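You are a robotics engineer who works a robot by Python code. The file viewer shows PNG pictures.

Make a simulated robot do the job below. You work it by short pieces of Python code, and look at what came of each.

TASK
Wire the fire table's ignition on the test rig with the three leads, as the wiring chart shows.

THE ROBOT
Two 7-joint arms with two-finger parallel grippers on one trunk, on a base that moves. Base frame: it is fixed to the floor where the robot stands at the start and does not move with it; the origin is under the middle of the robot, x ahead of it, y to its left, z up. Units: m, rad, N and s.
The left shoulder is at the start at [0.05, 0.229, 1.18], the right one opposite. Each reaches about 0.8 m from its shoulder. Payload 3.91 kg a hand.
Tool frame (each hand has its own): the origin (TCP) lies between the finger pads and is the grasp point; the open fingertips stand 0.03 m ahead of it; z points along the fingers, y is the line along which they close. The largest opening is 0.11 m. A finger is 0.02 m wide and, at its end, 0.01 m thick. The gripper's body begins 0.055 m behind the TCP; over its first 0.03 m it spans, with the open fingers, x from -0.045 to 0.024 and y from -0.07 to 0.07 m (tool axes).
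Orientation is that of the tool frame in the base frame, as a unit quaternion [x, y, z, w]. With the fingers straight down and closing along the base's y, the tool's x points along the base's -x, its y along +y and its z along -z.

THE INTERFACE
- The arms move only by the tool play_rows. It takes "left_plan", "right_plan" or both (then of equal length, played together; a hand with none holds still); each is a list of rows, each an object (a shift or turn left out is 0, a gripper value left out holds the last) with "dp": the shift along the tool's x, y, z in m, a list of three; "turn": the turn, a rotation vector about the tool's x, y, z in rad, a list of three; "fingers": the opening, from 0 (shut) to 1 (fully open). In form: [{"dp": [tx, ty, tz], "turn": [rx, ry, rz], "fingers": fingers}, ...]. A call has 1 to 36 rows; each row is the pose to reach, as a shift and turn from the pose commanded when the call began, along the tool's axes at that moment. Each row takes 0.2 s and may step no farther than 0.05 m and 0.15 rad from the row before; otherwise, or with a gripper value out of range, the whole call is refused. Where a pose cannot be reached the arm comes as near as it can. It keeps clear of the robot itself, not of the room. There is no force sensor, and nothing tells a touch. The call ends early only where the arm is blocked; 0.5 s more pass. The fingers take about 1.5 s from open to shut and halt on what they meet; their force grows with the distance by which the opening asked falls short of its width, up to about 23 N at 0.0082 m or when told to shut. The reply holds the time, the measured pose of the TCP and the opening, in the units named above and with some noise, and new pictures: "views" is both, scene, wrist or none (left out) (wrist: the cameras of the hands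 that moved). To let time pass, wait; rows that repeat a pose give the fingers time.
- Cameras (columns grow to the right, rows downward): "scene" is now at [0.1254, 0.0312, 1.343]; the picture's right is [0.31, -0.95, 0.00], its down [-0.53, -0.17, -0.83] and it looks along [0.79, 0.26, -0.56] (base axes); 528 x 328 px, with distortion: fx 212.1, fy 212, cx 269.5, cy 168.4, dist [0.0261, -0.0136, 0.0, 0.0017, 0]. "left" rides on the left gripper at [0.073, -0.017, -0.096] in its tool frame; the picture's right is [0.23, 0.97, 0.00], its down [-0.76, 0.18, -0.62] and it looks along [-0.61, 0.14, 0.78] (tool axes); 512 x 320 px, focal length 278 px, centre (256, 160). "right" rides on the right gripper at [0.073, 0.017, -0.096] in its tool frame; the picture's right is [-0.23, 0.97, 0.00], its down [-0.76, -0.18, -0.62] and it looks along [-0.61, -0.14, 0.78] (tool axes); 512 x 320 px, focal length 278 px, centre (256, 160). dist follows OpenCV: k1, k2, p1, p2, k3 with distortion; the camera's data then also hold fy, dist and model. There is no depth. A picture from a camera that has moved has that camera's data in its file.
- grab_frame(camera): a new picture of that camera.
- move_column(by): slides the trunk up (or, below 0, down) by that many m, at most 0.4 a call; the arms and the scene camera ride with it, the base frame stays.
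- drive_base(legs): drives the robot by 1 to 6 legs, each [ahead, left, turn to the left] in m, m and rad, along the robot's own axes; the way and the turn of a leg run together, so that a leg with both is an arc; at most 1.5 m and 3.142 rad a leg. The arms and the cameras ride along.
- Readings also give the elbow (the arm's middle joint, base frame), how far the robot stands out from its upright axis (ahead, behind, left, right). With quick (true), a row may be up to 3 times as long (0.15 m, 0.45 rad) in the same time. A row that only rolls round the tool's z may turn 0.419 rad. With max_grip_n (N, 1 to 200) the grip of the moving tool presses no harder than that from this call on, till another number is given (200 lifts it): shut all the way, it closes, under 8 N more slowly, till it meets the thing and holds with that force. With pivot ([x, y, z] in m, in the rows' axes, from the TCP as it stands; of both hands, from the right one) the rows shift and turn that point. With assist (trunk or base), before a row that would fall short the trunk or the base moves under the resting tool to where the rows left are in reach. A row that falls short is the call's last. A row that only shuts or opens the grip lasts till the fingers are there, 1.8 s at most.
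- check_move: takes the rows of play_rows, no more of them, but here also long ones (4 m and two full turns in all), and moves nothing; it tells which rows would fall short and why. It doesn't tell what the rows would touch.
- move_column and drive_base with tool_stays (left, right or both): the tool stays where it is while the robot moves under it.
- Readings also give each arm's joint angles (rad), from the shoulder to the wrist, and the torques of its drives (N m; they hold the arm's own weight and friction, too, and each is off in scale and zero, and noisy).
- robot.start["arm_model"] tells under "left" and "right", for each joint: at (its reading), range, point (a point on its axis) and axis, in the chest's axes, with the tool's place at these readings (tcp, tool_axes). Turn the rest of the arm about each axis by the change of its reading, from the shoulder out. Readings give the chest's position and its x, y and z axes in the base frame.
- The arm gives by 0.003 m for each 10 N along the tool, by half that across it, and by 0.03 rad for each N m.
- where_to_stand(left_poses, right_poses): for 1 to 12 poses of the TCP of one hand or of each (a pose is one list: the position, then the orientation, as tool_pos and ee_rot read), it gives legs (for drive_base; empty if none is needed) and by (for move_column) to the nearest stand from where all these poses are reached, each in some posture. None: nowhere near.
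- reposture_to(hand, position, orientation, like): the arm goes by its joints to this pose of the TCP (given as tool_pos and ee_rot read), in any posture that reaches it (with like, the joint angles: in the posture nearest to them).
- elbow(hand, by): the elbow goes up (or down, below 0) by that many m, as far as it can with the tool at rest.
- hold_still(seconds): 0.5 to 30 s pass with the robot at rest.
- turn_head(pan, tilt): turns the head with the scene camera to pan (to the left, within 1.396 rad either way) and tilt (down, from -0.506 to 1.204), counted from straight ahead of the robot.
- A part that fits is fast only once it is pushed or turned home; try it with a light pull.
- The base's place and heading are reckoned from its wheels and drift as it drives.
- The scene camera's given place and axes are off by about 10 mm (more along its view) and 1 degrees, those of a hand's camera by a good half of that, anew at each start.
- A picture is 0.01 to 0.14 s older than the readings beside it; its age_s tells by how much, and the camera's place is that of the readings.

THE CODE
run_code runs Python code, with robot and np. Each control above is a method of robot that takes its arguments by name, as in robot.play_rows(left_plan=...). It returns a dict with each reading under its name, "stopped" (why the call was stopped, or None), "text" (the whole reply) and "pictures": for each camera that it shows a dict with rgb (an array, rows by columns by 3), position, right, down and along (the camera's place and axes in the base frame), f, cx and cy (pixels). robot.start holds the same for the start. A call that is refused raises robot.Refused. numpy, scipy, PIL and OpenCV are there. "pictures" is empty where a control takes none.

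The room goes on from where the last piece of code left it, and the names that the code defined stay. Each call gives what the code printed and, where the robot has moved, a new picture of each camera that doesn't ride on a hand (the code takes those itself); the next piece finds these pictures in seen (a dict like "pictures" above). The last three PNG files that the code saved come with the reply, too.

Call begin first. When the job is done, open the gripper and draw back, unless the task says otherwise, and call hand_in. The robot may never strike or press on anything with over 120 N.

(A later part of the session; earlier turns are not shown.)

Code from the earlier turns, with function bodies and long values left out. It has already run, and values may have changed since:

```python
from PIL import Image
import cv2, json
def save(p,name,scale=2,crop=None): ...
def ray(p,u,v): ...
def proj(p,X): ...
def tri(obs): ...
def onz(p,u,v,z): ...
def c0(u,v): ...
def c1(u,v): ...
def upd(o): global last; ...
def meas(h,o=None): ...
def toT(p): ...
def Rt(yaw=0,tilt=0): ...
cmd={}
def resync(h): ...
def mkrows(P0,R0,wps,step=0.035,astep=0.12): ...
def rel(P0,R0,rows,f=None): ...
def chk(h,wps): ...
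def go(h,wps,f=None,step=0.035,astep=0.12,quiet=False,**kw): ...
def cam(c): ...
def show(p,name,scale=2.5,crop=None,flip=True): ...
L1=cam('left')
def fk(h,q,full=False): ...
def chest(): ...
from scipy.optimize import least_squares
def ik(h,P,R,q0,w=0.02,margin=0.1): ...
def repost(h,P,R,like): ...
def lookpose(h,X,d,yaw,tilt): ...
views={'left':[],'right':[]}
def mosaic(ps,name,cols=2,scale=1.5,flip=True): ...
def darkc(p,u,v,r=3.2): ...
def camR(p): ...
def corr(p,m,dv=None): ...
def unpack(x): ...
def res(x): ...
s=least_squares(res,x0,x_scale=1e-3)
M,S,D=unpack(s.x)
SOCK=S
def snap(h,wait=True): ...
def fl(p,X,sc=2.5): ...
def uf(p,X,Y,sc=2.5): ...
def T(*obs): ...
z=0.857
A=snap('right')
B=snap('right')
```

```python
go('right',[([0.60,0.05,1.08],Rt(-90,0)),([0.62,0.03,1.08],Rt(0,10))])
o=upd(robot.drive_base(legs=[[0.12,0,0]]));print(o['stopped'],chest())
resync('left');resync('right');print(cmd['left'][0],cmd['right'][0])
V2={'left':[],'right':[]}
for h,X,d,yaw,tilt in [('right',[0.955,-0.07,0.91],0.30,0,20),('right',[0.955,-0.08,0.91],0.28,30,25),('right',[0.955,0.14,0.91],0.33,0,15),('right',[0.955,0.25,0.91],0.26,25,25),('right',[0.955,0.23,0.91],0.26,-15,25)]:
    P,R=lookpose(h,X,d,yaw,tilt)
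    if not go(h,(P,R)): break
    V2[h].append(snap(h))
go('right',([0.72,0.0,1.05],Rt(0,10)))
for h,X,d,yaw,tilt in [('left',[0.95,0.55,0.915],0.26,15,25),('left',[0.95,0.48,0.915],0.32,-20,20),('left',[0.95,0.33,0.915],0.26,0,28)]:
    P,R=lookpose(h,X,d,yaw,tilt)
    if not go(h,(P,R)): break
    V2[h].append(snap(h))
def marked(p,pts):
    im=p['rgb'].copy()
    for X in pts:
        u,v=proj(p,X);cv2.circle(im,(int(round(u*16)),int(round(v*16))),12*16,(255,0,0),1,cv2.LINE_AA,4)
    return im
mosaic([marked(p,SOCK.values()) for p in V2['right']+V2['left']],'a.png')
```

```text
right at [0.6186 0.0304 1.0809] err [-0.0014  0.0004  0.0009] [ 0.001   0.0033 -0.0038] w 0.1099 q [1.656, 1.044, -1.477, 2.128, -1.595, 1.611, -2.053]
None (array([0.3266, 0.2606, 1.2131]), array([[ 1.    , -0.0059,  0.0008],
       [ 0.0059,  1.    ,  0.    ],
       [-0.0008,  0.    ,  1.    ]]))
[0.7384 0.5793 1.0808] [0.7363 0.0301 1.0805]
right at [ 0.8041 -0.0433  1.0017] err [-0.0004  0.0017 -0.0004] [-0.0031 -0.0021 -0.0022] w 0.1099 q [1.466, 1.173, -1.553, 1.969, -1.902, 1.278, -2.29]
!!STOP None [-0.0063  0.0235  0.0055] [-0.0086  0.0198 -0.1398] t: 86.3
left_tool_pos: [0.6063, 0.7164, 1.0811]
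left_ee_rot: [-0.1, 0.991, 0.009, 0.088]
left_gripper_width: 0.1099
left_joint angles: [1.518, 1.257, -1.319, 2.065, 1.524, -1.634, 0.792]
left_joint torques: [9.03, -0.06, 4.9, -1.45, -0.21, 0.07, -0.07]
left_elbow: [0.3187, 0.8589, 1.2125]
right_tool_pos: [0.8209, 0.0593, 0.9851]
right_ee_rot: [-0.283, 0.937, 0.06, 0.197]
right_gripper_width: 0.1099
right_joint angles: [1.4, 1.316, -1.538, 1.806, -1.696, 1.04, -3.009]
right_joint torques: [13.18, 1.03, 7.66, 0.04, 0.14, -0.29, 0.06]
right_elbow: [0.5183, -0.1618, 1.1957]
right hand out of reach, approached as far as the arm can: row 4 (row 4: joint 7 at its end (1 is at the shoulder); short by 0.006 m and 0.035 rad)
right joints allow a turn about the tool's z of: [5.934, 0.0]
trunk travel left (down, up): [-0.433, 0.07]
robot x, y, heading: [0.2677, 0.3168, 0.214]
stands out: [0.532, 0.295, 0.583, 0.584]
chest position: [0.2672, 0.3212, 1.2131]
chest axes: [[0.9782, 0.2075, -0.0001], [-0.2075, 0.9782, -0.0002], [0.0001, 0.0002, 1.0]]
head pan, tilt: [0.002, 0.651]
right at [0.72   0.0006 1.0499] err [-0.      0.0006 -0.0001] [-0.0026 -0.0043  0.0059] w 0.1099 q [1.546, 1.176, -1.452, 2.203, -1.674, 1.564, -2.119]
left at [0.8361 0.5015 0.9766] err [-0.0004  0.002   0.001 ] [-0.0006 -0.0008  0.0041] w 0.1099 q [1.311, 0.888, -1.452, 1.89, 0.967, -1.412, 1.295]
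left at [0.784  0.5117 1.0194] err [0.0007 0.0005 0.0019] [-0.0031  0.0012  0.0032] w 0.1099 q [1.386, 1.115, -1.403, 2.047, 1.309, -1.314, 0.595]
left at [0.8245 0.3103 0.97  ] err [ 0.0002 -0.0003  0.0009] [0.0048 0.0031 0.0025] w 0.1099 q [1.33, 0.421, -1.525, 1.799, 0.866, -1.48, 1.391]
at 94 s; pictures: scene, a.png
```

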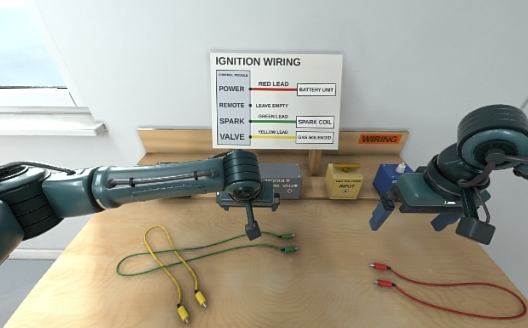

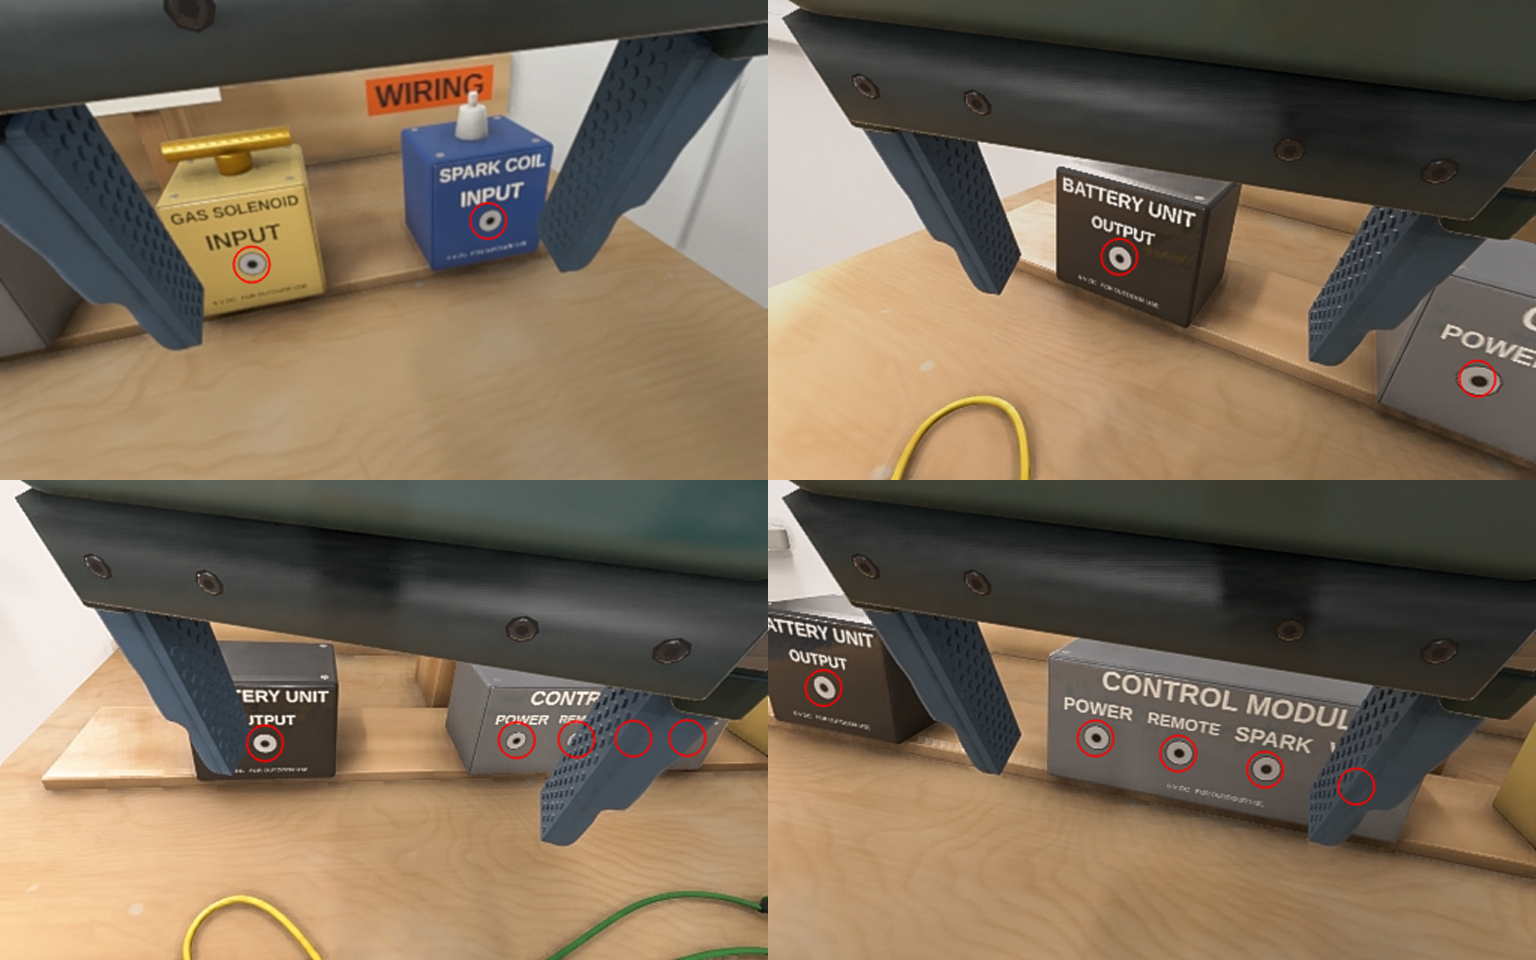

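```python
VR=[corr(p,M['right']) for p in views['right']]
def mo(i,X,Y): return (VR[i],X%768,Y%480,1.5)
print('handle R end',T(mo(0,279,153),mo(2,475,588),mo(3,1305,596)))
print('handle L end',T(mo(0,165,168),mo(2,350,594),mo(3,1216,607)))
print('sol top front R',T(mo(0,294,203),mo(2,479,644),mo(3,1325,638)))
print('coil tip',T(mo(0,447,114),mo(1,1109,97),mo(7,1520,1572)))
print('ctl top front R',T(mo(3,1105,675),mo(4,495,1133),mo(6,445,1590)))
ZT=0.8505;ZP=0.8573;TILT=8
def unit(v): v=np.array(v,float);return v/np.linalg.norm(v)
def gpose(tip,yaw,h=0.0,back=0.0245,tilt=TILT,dz=0.0245):
    d=np.array([np.cos(np.radians(yaw)),np.sin(np.radians(yaw)),0]);R=Rt(yaw,tilt)
    G=np.array(tip,float)-back*d+[0,0,h]
    return G-R[:,2]*dz,R
P,R=gpose([0.8198,0.193,ZP],-82.3,0.04)
print(chk('left',[(P+[0,0,0.04],R),(P,R)]))
go('right',([0.68,-0.08,1.06],Rt(0,10)))
go('left',[(P+[0,0,0.05],R),(P,R)],f=0.3)
A=snap('left');show(A,'a.png')
```

```text
handle R end (array([ 0.9927, -0.016 ,  0.9706]), [[-0.1, -0.6], [-0.0, 0.4], [-0.0, 0.3]])
handle L end (array([0.9924, 0.0636, 0.9715]), [[-0.6, -0.8], [0.1, 1.4], [0.3, -0.3]])
sol top front R (array([ 0.9584, -0.0207,  0.9468]), [[0.6, 0.7], [-1.3, 0.7], [0.4, -1.2]])
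coil tip (array([ 1.0003, -0.1486,  0.9804]), [[-0.2, 0.0], [0.5, -0.6], [-0.4, 0.3]])
ctl top front R (array([0.9676, 0.1587, 0.9341]), [[-3.2, -3.4], [1.2, 6.3], [2.5, -2.3]])
every row is in reach
right at [ 0.6803 -0.0795  1.0581] err [ 0.0003  0.0005 -0.0019] [ 0.0012 -0.0029  0.0104] w 0.1099 q [1.593, 1.497, -1.466, 2.269, -1.609, 1.539, -2.374]
left at [0.8164 0.2207 0.9219] err [0.0003 0.0001 0.0003] [ 0.0019  0.0036 -0.0001] w 0.033 q [1.342, 0.131, -1.574, 1.286, 1.403, -1.344, -0.283]
at 99 s; pictures: scene, a.png
```

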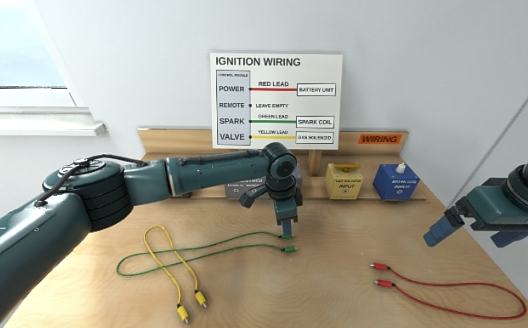

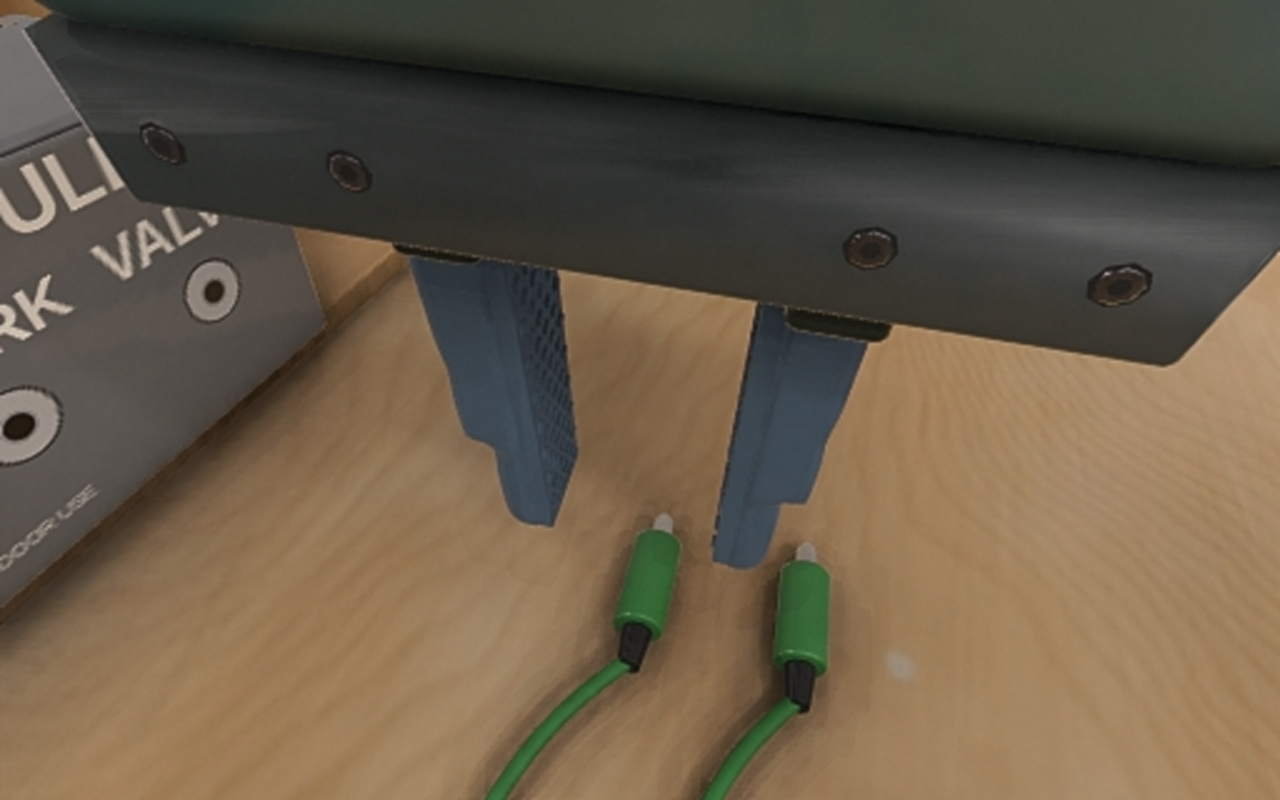

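```python
def plugpts(tip,d):
    d=unit(d);a=unit(np.cross(d,[0,0,1]));b=np.cross(a,d);th=np.linspace(0,2*np.pi,25)
    ring=lambda s,r:[np.array(tip)-s*d+r*(np.cos(t)*a+np.sin(t)*b) for t in th]
    return [ring(0.0003,0.001)+ring(0.0027,0.0027)+ring(0.0075,0.0027),ring(0.0075,0.0068)+ring(0.0345,0.0068),ring(0.0345,0.004)+ring(0.0445,0.0028)]
def zoom(p,name,X,half=45,sc=10,plugs=(),pts=(),flip=True):
    u,v=proj(p,X);x0=int(round(u))-half;y0=int(round(v))-half
    Mx=np.array([[sc,0,-(x0-.5)*sc-.5],[0,sc,-(y0-.5)*sc-.5]],float)
    im=cv2.warpAffine(p['rgb'],Mx,(2*half*sc,2*half*sc),flags=cv2.INTER_CUBIC)
    f=lambda Y:Mx@np.r_[proj(p,Y),1]
    for tip,d in plugs:
        for part in plugpts(tip,d):
            hull=cv2.convexHull(np.array([f(Y) for Y in part]).round().astype(np.int32))
            cv2.polylines(im,[hull],True,(255,0,255),1,cv2.LINE_AA)
    for Y in pts:
        cv2.drawMarker(im,tuple(f(Y).round().astype(int).tolist()),(0,255,255),cv2.MARKER_CROSS,16,1)
    if flip: im=im[::-1,::-1]
    im=np.ascontiguousarray(im)
    if name: Image.fromarray(im).save(name)
    n=2*half*sc-1
    def back(Xp,Yp):
        if flip: Xp,Yp=n-Xp,n-Yp
        return (p,(Xp-Mx[0,2])/sc,(Yp-Mx[1,2])/sc)
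    p['back']=back;p['z']=im
    return im
def dyaw(y): return np.array([np.cos(np.radians(y)),np.sin(np.radians(y)),0])
tip=np.array([0.8198,0.193,ZP])
zoom(A,'a.png',tip-0.02*dyaw(-82.3),plugs=[(tip,dyaw(-82.3))])
```

```text
at 99 s; pictures: a.png
```

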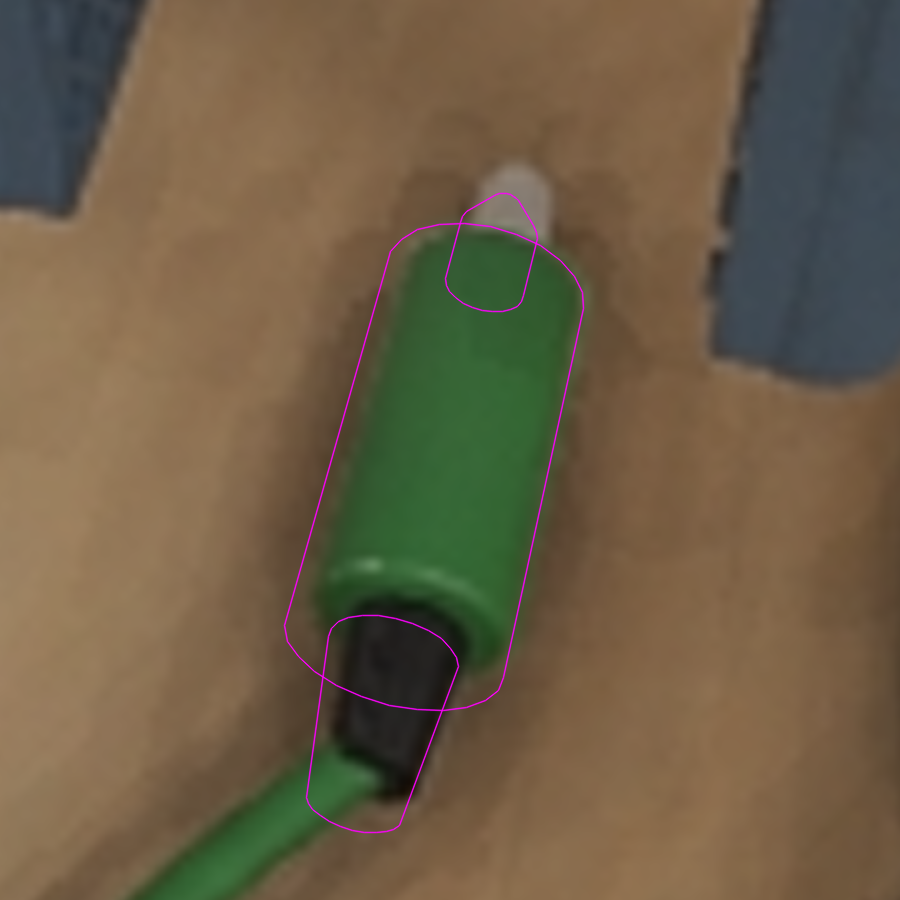

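```python
zs=[]
for h in ('left','right'):
    p=corr(views[h][4],M[h]);P,R=p['tool']
    for sy in (1,-1):
        pts=[P+R@np.array([.01*sx,.055*sy,.03]) for sx in (1,-1)]
        zs.append(zoom(p,None,np.mean(pts,0),32,10,pts=pts))
        print(h,sy,[np.round((proj(p,X)),1) for X in pts],p['back'](0,0)[1:])
Image.fromarray(np.vstack([np.hstack(zs[:2]),np.hstack(zs[2:])])).save('a.png')
print(fl(A,[0.7522,0.2096,0.8507]))
```

```text
left 1 [array([355.2, 120.1]), array([340.5, 148.4])] (np.float64(379.45), np.float64(166.45))
left -1 [array([152.7,  77.3]), array([152.9, 111.7])] (np.float64(184.45), np.float64(126.45))
right 1 [array([373.4,  89.9]), array([372.1, 128.8])] (np.float64(404.45), np.float64(141.45))
right -1 [array([138.8, 137. ]), array([156.7, 168.1])] (np.float64(179.45), np.float64(184.45))
[897.9 674.9]
at 99 s; pictures: a.png
```

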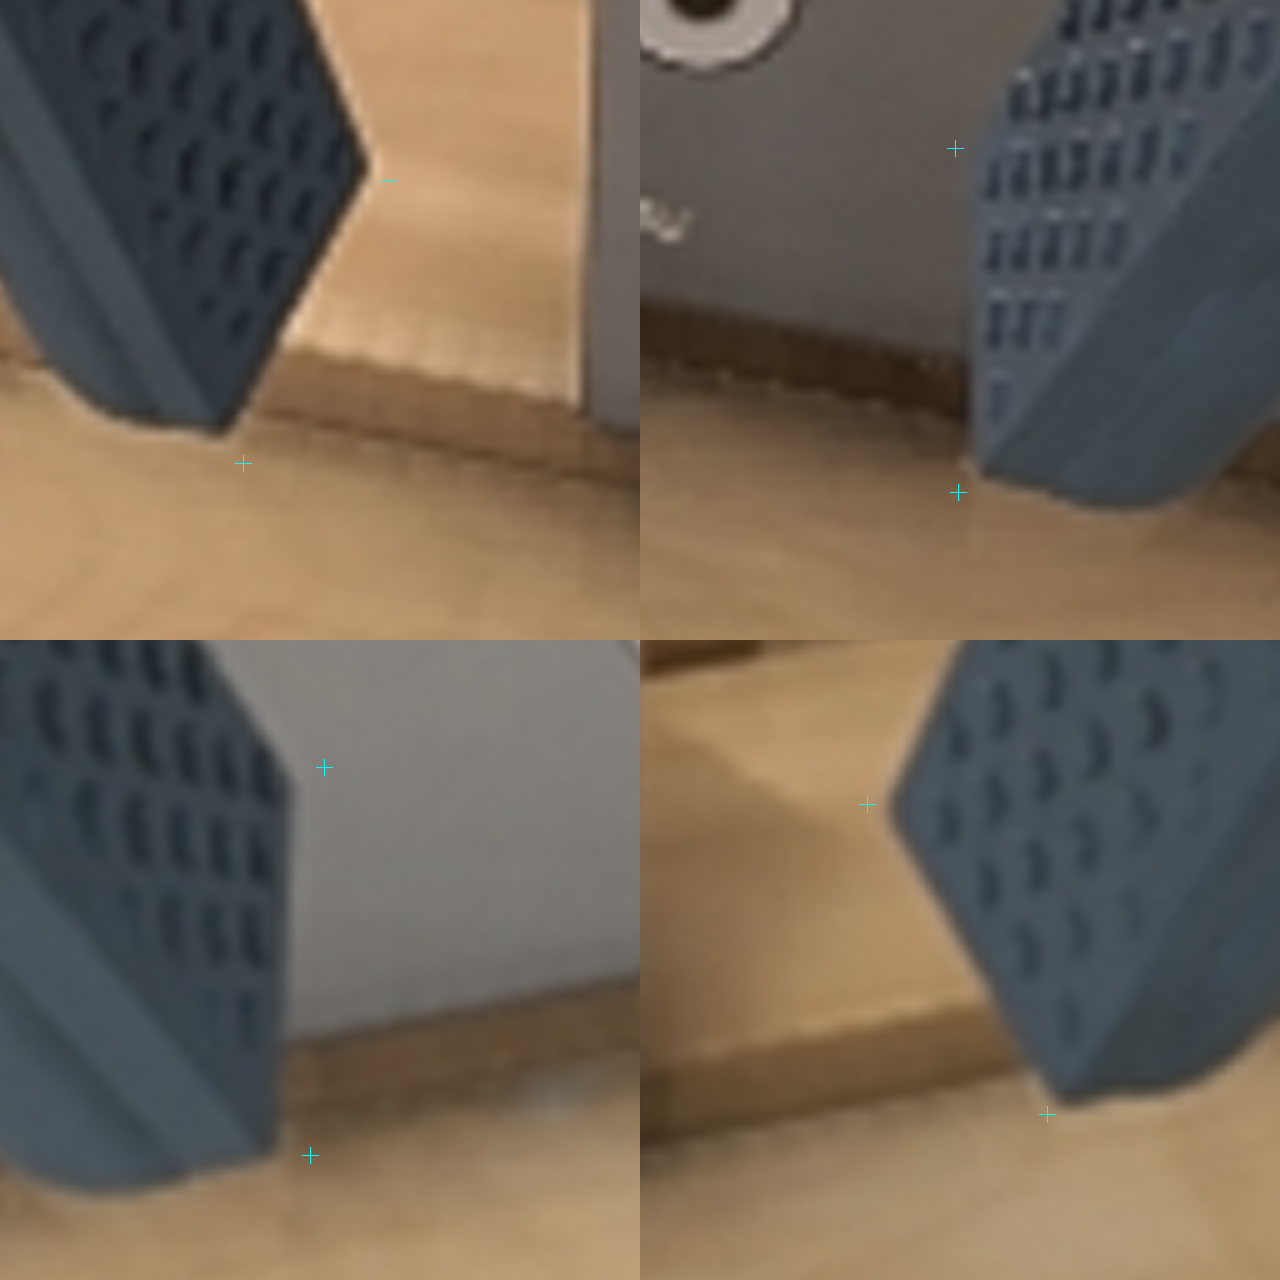

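```python
FO=[('left',1,1,379.45-22.6,166.45-43.8),('left',-1,1,379.45-37.1,166.45-16.5),('left',1,-1,184.45-33.3,126.45-47.3),('left',-1,-1,184.45-33.0,126.45-14.5),
('right',1,1,404.45-27.7,141.45-51.6),('right',-1,1,404.45-29.3,141.45-14.0),('right',1,-1,179.45-42.3,184.45-47.0),('right',-1,-1,179.45-24.8,184.45-16.8)]
def res2(x):
    r=[res(x[:-2])];Mm,_,_=unpack(x[:-2]);a,b=x[-2:]
    for h,sx,sy,u,v in FO:
        p=corr(views[h][4],Mm[h]);P,R=p['tool']
        r.append((proj(p,P+R@np.array([a*sx,b*sy,.03]))-[u,v])/0.5)
    return np.concatenate(r)
s2=least_squares(res2,np.r_[s.x,0.01,0.055],x_scale=1e-3)
M,SOCK,D=unpack(s2.x[:-2]);print(M,SOCK,s2.x[-2:],s2.fun[-16:]*.5,s.cost,s2.cost)
A2=corr(A['raw'],M['left']);zoom(A2,None,tip-0.02*dyaw(-82.3))
print(onz(*uf(A2,901,665),ZT))
def fitplug(p,tipuv,bootuv,z=None):
    z=z or ZP
    a=onz(*tipuv,z);b=onz(*bootuv,z);d=unit(a-b);yaw=np.degrees(np.arctan2(d[1],d[0]))
    print('len',np.linalg.norm(a-b),'yaw',yaw,'tip',a+0.0027*d)
    return a+0.0027*d,yaw
# centre of the pin's round end, centre of the boot's end
tip,yaw=fitplug(A2,(A2,)+A['back'](516,198)[1:],(A2,)+A['back'](372,768)[1:])
zoom(A2,'a.png',tip-0.02*dyaw(yaw),plugs=[(tip,dyaw(yaw))])
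```

```text
{'right': array([ 0.0009, -0.0045,  0.0128,  0.0099,  0.0034, -0.0056,  0.0021]), 'left': array([ 0.0024,  0.0033, -0.0082, -0.0058, -0.0082, -0.0024, -0.0015])} {'batt': array([0.9467, 0.5717, 0.9005]), 'power': array([0.9491, 0.3661, 0.9004]), 'remote': array([0.9499, 0.3103, 0.9003]), 'spark': array([0.9506, 0.2546, 0.9002]), 'valve': array([0.9513, 0.1989, 0.9001]), 'sol': array([0.9541, 0.0229, 0.8995]), 'coil': array([ 0.956 , -0.147 ,  0.8996])} [0.0096 0.056 ] [-0.0411  0.0026  0.1703 -0.2785 -0.0761 -0.0691 -0.0526  0.2045 -0.0281 -0.0939 -0.0572  0.098   0.0606  0.1355  0.0324 -0.0372] 16.49030607933389 17.638510371129417
[0.7514 0.2073 0.8505]
len 0.04204367622096378 yaw -82.44481749411726 tip [0.8191 0.1908 0.8573]
at 99 s; pictures: a.png
```

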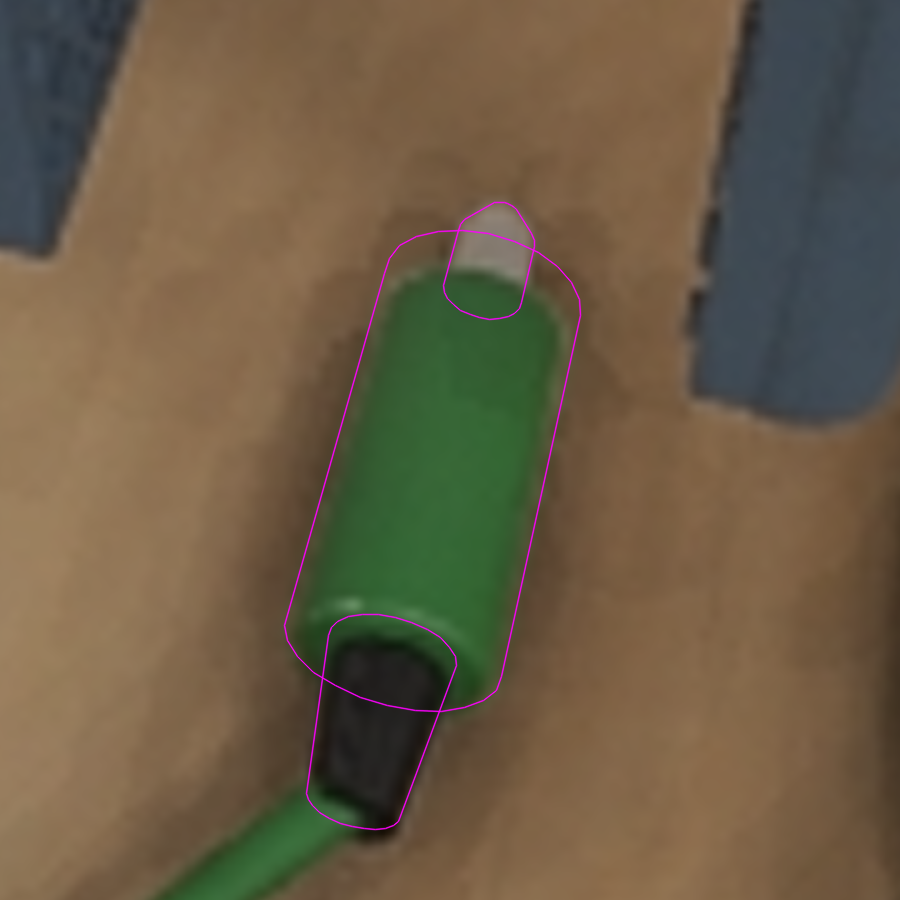

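```python
ZP=0.8568
def plugpts(tip,d):
    d=unit(d);a=unit(np.cross(d,[0,0,1]));b=np.cross(a,d);th=np.linspace(0,2*np.pi,25)
    ring=lambda s,r:[np.array(tip)-s*d+r*(np.cos(t)*a+np.sin(t)*b) for t in th]
    return [ring(0.0002,0.001)+ring(0.001,0.0021)+ring(0.0027,0.0027)+ring(0.009,0.0027),ring(0.0095,0.0061)+ring(0.0355,0.0061),ring(0.036,0.004)+ring(0.045,0.0028)]
BACK=0.0255;DZ=0.026
def grip(h,f,n=2,**kw):
    o=upd(robot.play_rows(**{h+'_plan':[{'fingers':f}]*n},**kw));print(h,'width',o[h+'_gripper_width'],o['stopped']);return o
held={}
def pick(h,tip,yaw,tilt=TILT,lift=0.03,dz=DZ):
    tip=np.array([tip[0],tip[1],ZP])
    P,R=gpose(tip,yaw,0,BACK,tilt,dz)
    go(h,(P+[0,0,0.015],R),quiet=True)
    e=meas(h)[0]-cmd[h][0]
    go(h,(P-np.clip(e,-.002,.002)*0.7,R),step=0.008)
    grip(h,0.0)
    Pm,Rm=meas(h);held[h]=(Rm.T@(tip-Pm),Rm.T@dyaw(yaw));held[h][0][1]=0;held[h][1][1]=0
    print('in tool',held[h])
    if lift: go(h,(cmd[h][0]+[0,0,lift],R),step=0.015)
def plugnow(h,p=None):
    P,R=p['tool'] if p else meas(h);return P+R@held[h][0],R@held[h][1]
pick('left',tip,yaw)
A=snap('left');zoom(A,'a.png',plugnow('left')[0]-0.015*plugnow('left')[1],60,8,plugs=[plugnow('left')])
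```

```text
left at [0.8155 0.2192 0.8825] err [-0.0003 -0.     -0.0003] [-0.001   0.001   0.0054] w 0.033 q [1.295, 0.112, -1.627, 1.232, 1.381, -1.269, -0.302]
left width 0.0121 None
in tool (array([-0.027 ,  0.    ,  0.0299]), array([-0.9905,  0.    ,  0.1373]))
left at [0.8159 0.2222 0.9124] err [ 0.0001  0.003  -0.0004] [0.0018 0.0009 0.0054] w 0.0121 q [1.339, 0.129, -1.593, 1.278, 1.405, -1.323, -0.283]
at 103 s; pictures: scene, a.png
```

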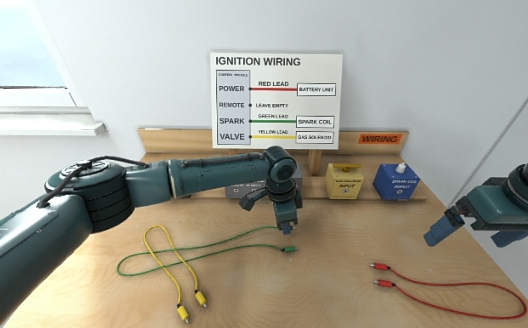

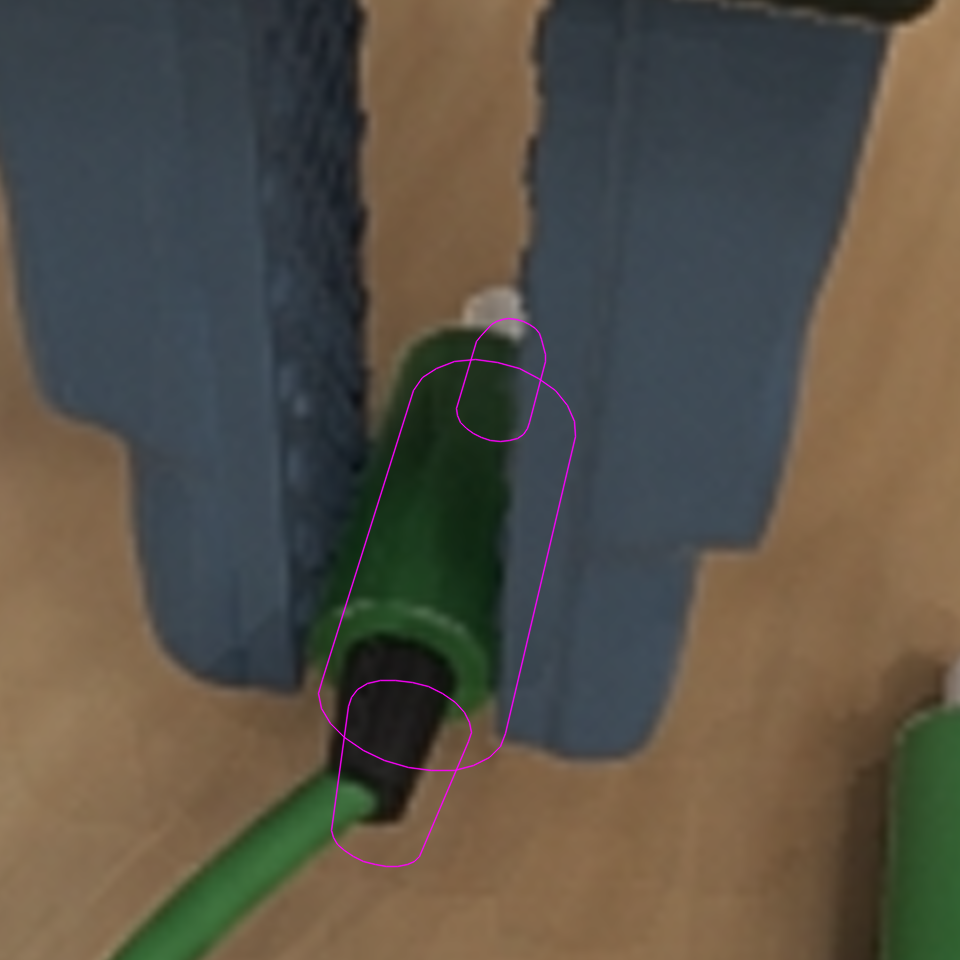

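```python
L1['tool']=None;L1c=corr(L1,M['left'])
for n,a in dict(GfYl=(455,531),GfYr=(598,541),GnYl=(525,654),GnYr=(672,641),ytop=(470,358),gleft=(235,605)).items(): print(n,onz(*uf(L1c,*a),0.854))
Sc=cam('scene')
for n,a in dict(y1=(201,299),y2=(183,314),g2=(290,250)).items(): print(n,onz(Sc,*a,0.857))
W=[([0.80,0.26,1.00],Rt(-82,8)),([0.77,0.40,1.10],Rt(-82,8)),([0.74,0.58,1.16],Rt(-120,8))]
print(chk('left',W))
go('left',W[:2])
```

```text
GfYl [0.7654 0.5583 0.854 ]
GfYr [0.7734 0.5055 0.854 ]
GnYl [0.7281 0.5184 0.854 ]
GnYr [0.7432 0.4719 0.854 ]
ytop [0.8484 0.5851 0.854 ]
gleft [0.7218 0.6213 0.854 ]
y1 [0.6523 0.4132 0.857 ]
y2 [0.6237 0.4433 0.857 ]
g2 [0.7709 0.2094 0.857 ]
every row is in reach
left at [0.7711 0.4017 1.1007] err [0.0011 0.0017 0.0007] [-0.001   0.0008 -0.0052] w 0.0121 q [1.595, 0.719, -1.354, 1.82, 1.693, -1.66, -0.321]
at 105 s; pictures: scene
```

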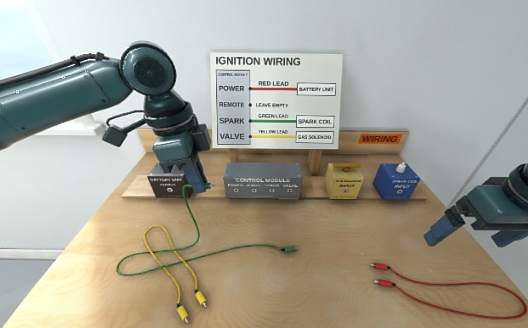

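```python
go('left',([0.755,0.53,1.165],Rt(-82,8)),step=0.025)
Sc=cam('scene');show(Sc,'s.png',5,(80,130,330,328),False)
```

```text
left at [0.7535 0.5319 1.1666] err [-0.0015  0.0019  0.0016] [-0.001   0.0008 -0.0052] w 0.0121 q [1.665, 1.025, -1.227, 1.813, 1.815, -1.854, -0.583]
at 107 s; pictures: scene, s.png
```

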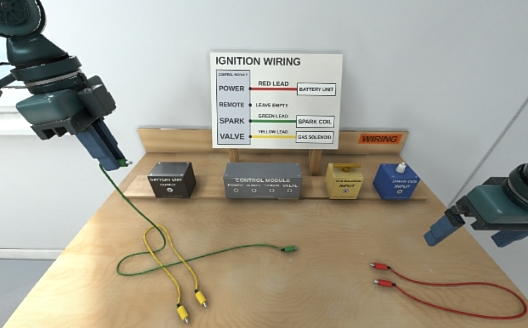

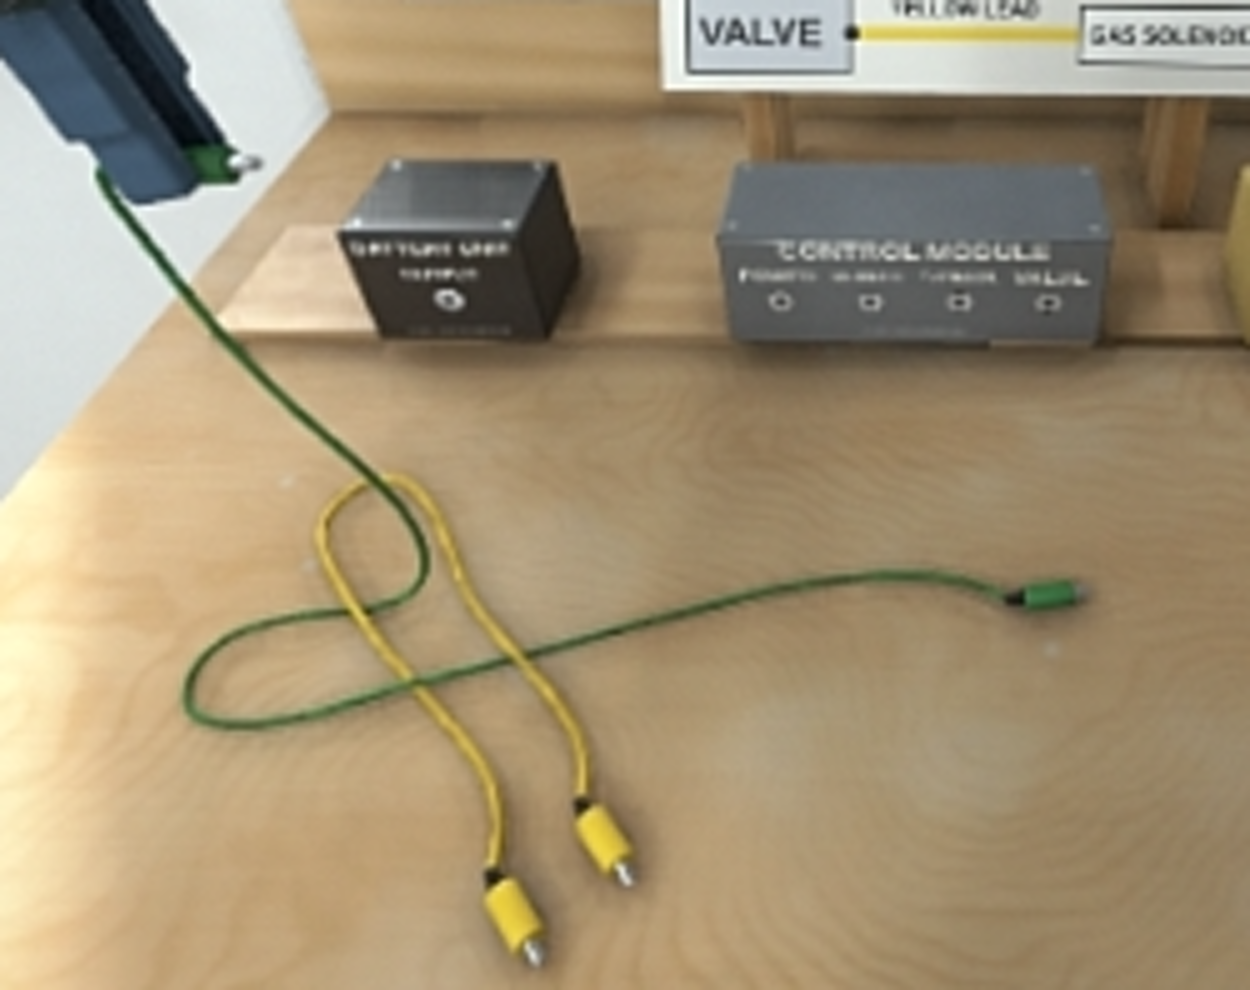

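```python
go('left',([0.76,0.575,1.17],Rt(-82,8)),step=0.02)
cs=lambda X,Y:(Sc,80+X/5-.4,130+Y/5-.4)
tip,yaw=fitplug(Sc,cs(625,875),cs(580,800))
P,R=gpose(tip,yaw,0.045,BACK,TILT,DZ)
W=[([0.64,0.10,1.02],Rt(-70,5)),([0.64,0.30,0.97],R),(P,R)]
print(chk('right',W))
go('right',W,f=0.3)
A=snap('right');show(A,'a.png')
zoom(A,'b.png',tip-0.02*dyaw(yaw),plugs=[(tip,dyaw(yaw))])
```

```text
left at [0.7596 0.576  1.171 ] err [-0.0004  0.001   0.001 ] [-0.001   0.001  -0.0024] w 0.0121 q [1.712, 1.1, -1.283, 1.742, 1.815, -1.864, -0.726]
len 0.041128119365105575 yaw -137.07568600104818 tip [0.6393 0.4005 0.8568]
every row is in reach
right at [0.6593 0.42   0.9289] err [-0.0013 -0.0003  0.0014] [-0.0005  0.002   0.002 ] w 0.0338 q [1.342, -0.281, -1.651, 1.271, -1.672, 1.587, 0.819]
at 114 s; pictures: scene, a.png, b.png
```

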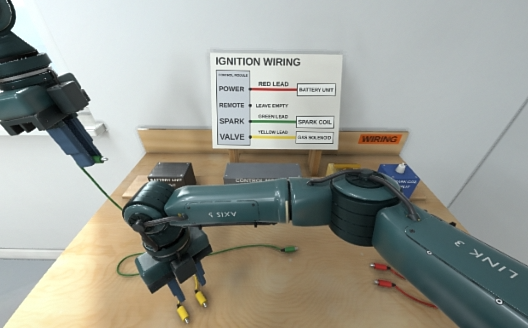

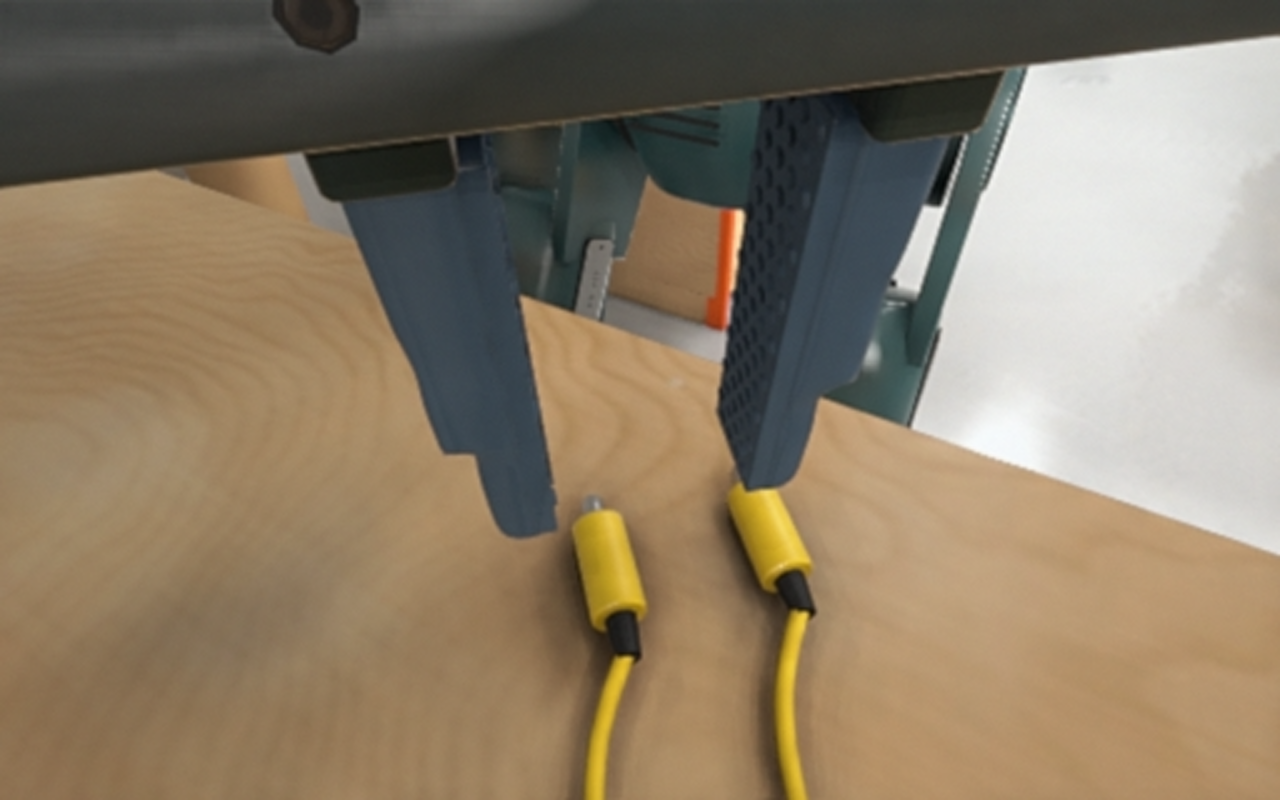

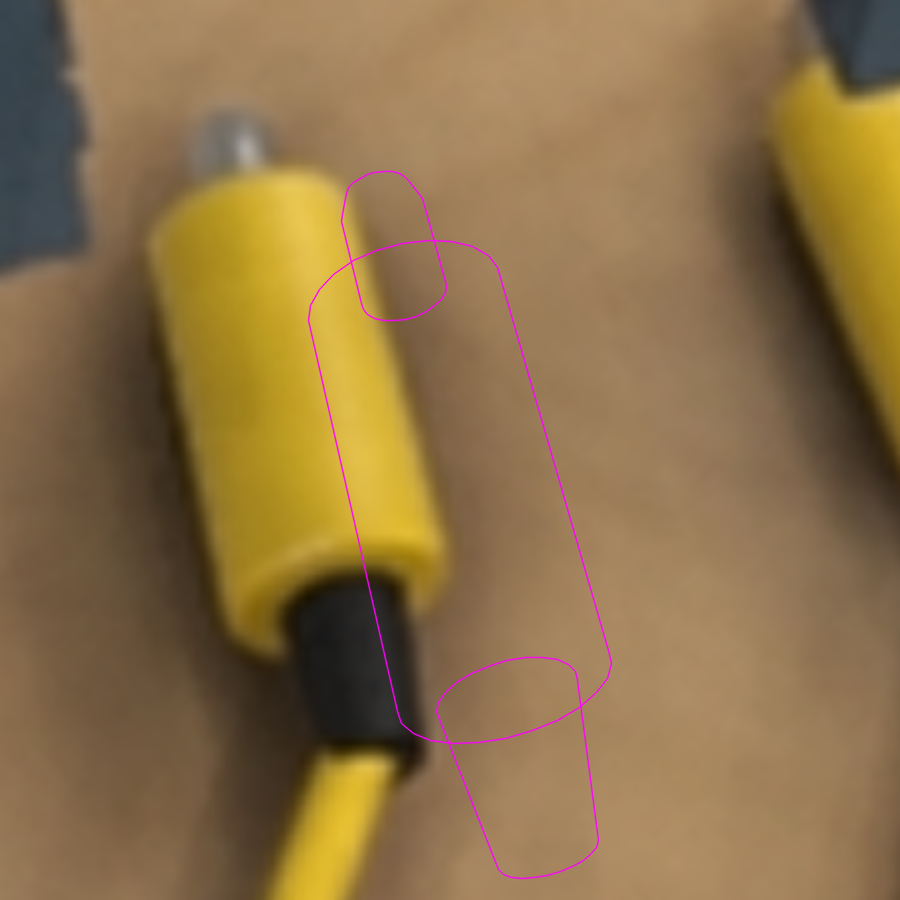

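```python
tip,yaw=fitplug(A,A['back'](231,146),A['back'](374,752))
z1=zoom(A,None,tip-0.02*dyaw(yaw),plugs=[(tip,dyaw(yaw))])
pick('right',tip,yaw)
B=snap('right');z2=zoom(B,None,plugnow('right')[0]-0.015*plugnow('right')[1],plugs=[plugnow('right')])
Image.fromarray(np.hstack([z1,z2])).save('a.png')
```

```text
len 0.04231604556830231 yaw -136.12465356981232 tip [0.6396 0.3891 0.8568]
right at [0.6617 0.4089 0.8836] err [ 0.0004 -0.0004  0.0024] [0.0004 0.0029 0.0032] w 0.0338 q [1.274, -0.257, -1.724, 1.255, -1.724, 1.511, 0.78]
right width 0.0117 None
in tool (array([-0.0255,  0.    ,  0.0306]), array([-0.99 ,  0.   ,  0.141]))
right at [0.6595 0.4083 0.9134] err [-0.0018 -0.0009  0.0022] [0.0004 0.0029 0.0032] w 0.0117 q [1.325, -0.251, -1.681, 1.299, -1.688, 1.559, 0.805]
at 118 s; pictures: scene, a.png
```

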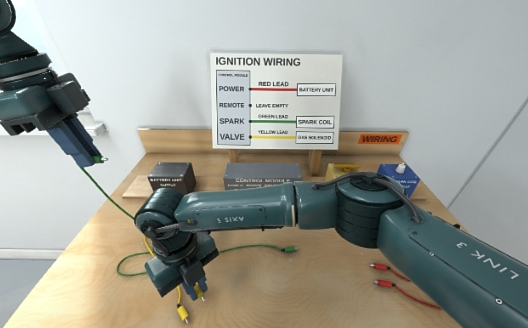

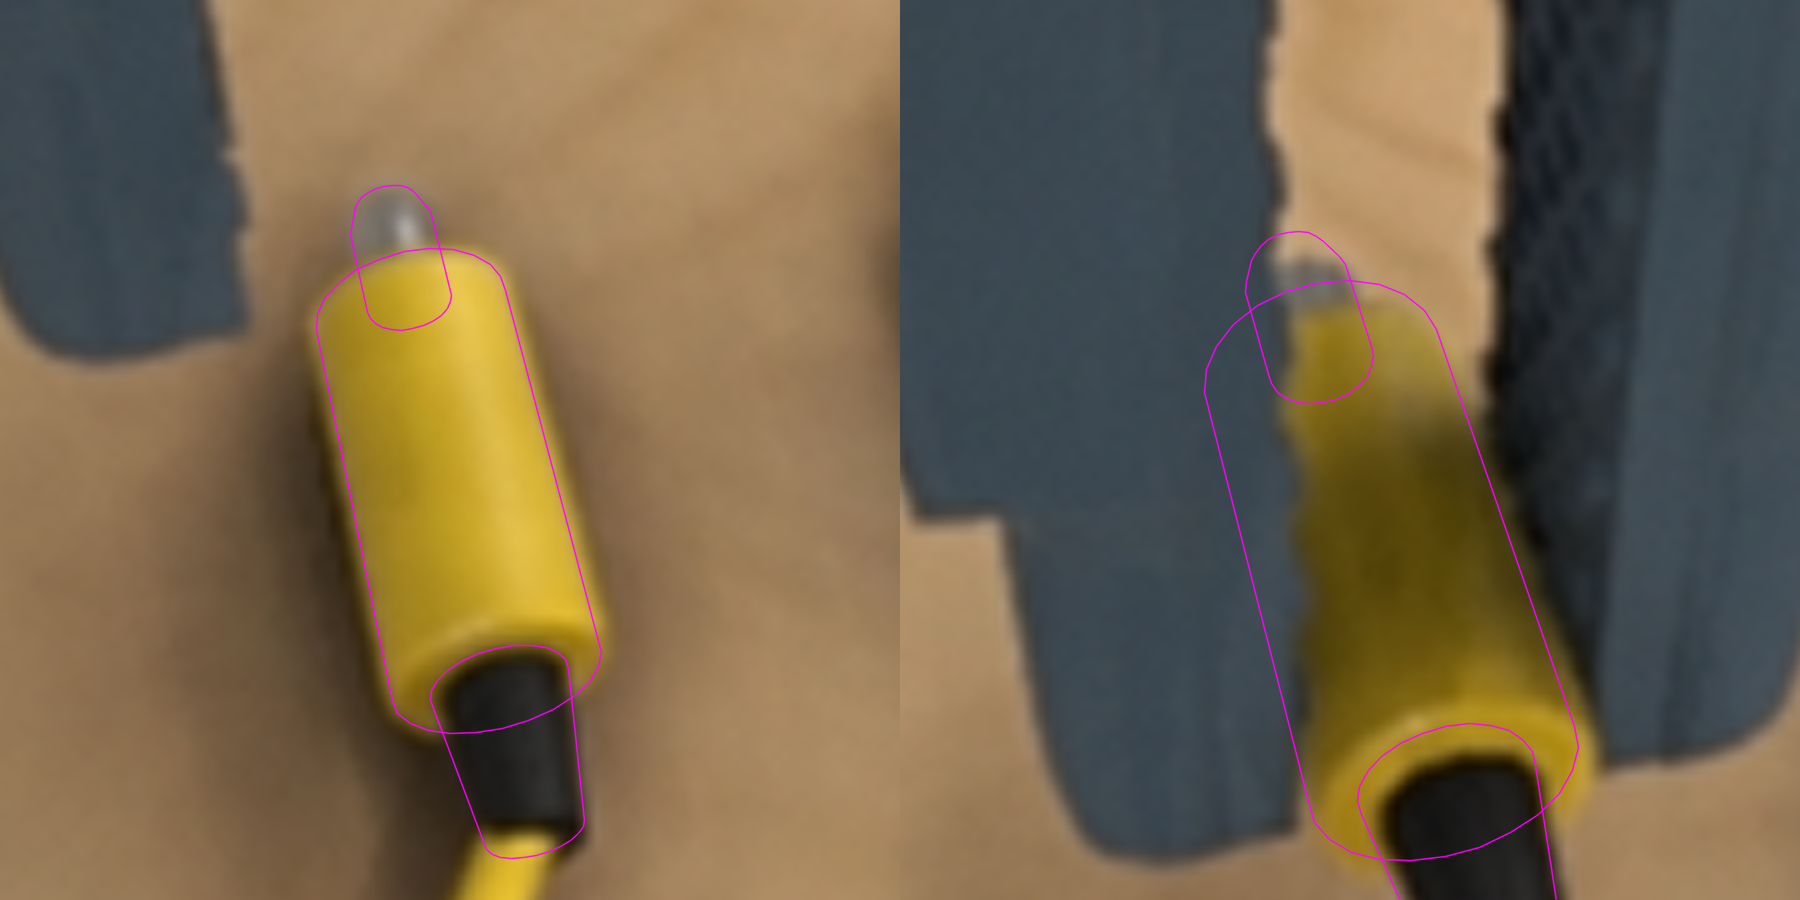

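```python
W=[([0.68,0.38,0.98],Rt(-125,8)),([0.78,0.28,1.02],Rt(-90,8)),([0.84,0.20,1.03],Rt(-75,8))]
print(chk('right',W))
go('right',W,step=0.025)
Sc=cam('scene');show(Sc,'s.png',5,(80,130,330,328),False)
A=snap('left');show(A,'a.png')
```

```text
every row is in reach
right at [0.839  0.2002 1.0308] err [-0.001   0.0002  0.0008] [0.0026 0.0042 0.0043] w 0.0117 q [1.59, 0.286, -1.578, 1.388, -1.642, 1.674, -0.737]
at 122 s; pictures: scene, s.png, a.png
```

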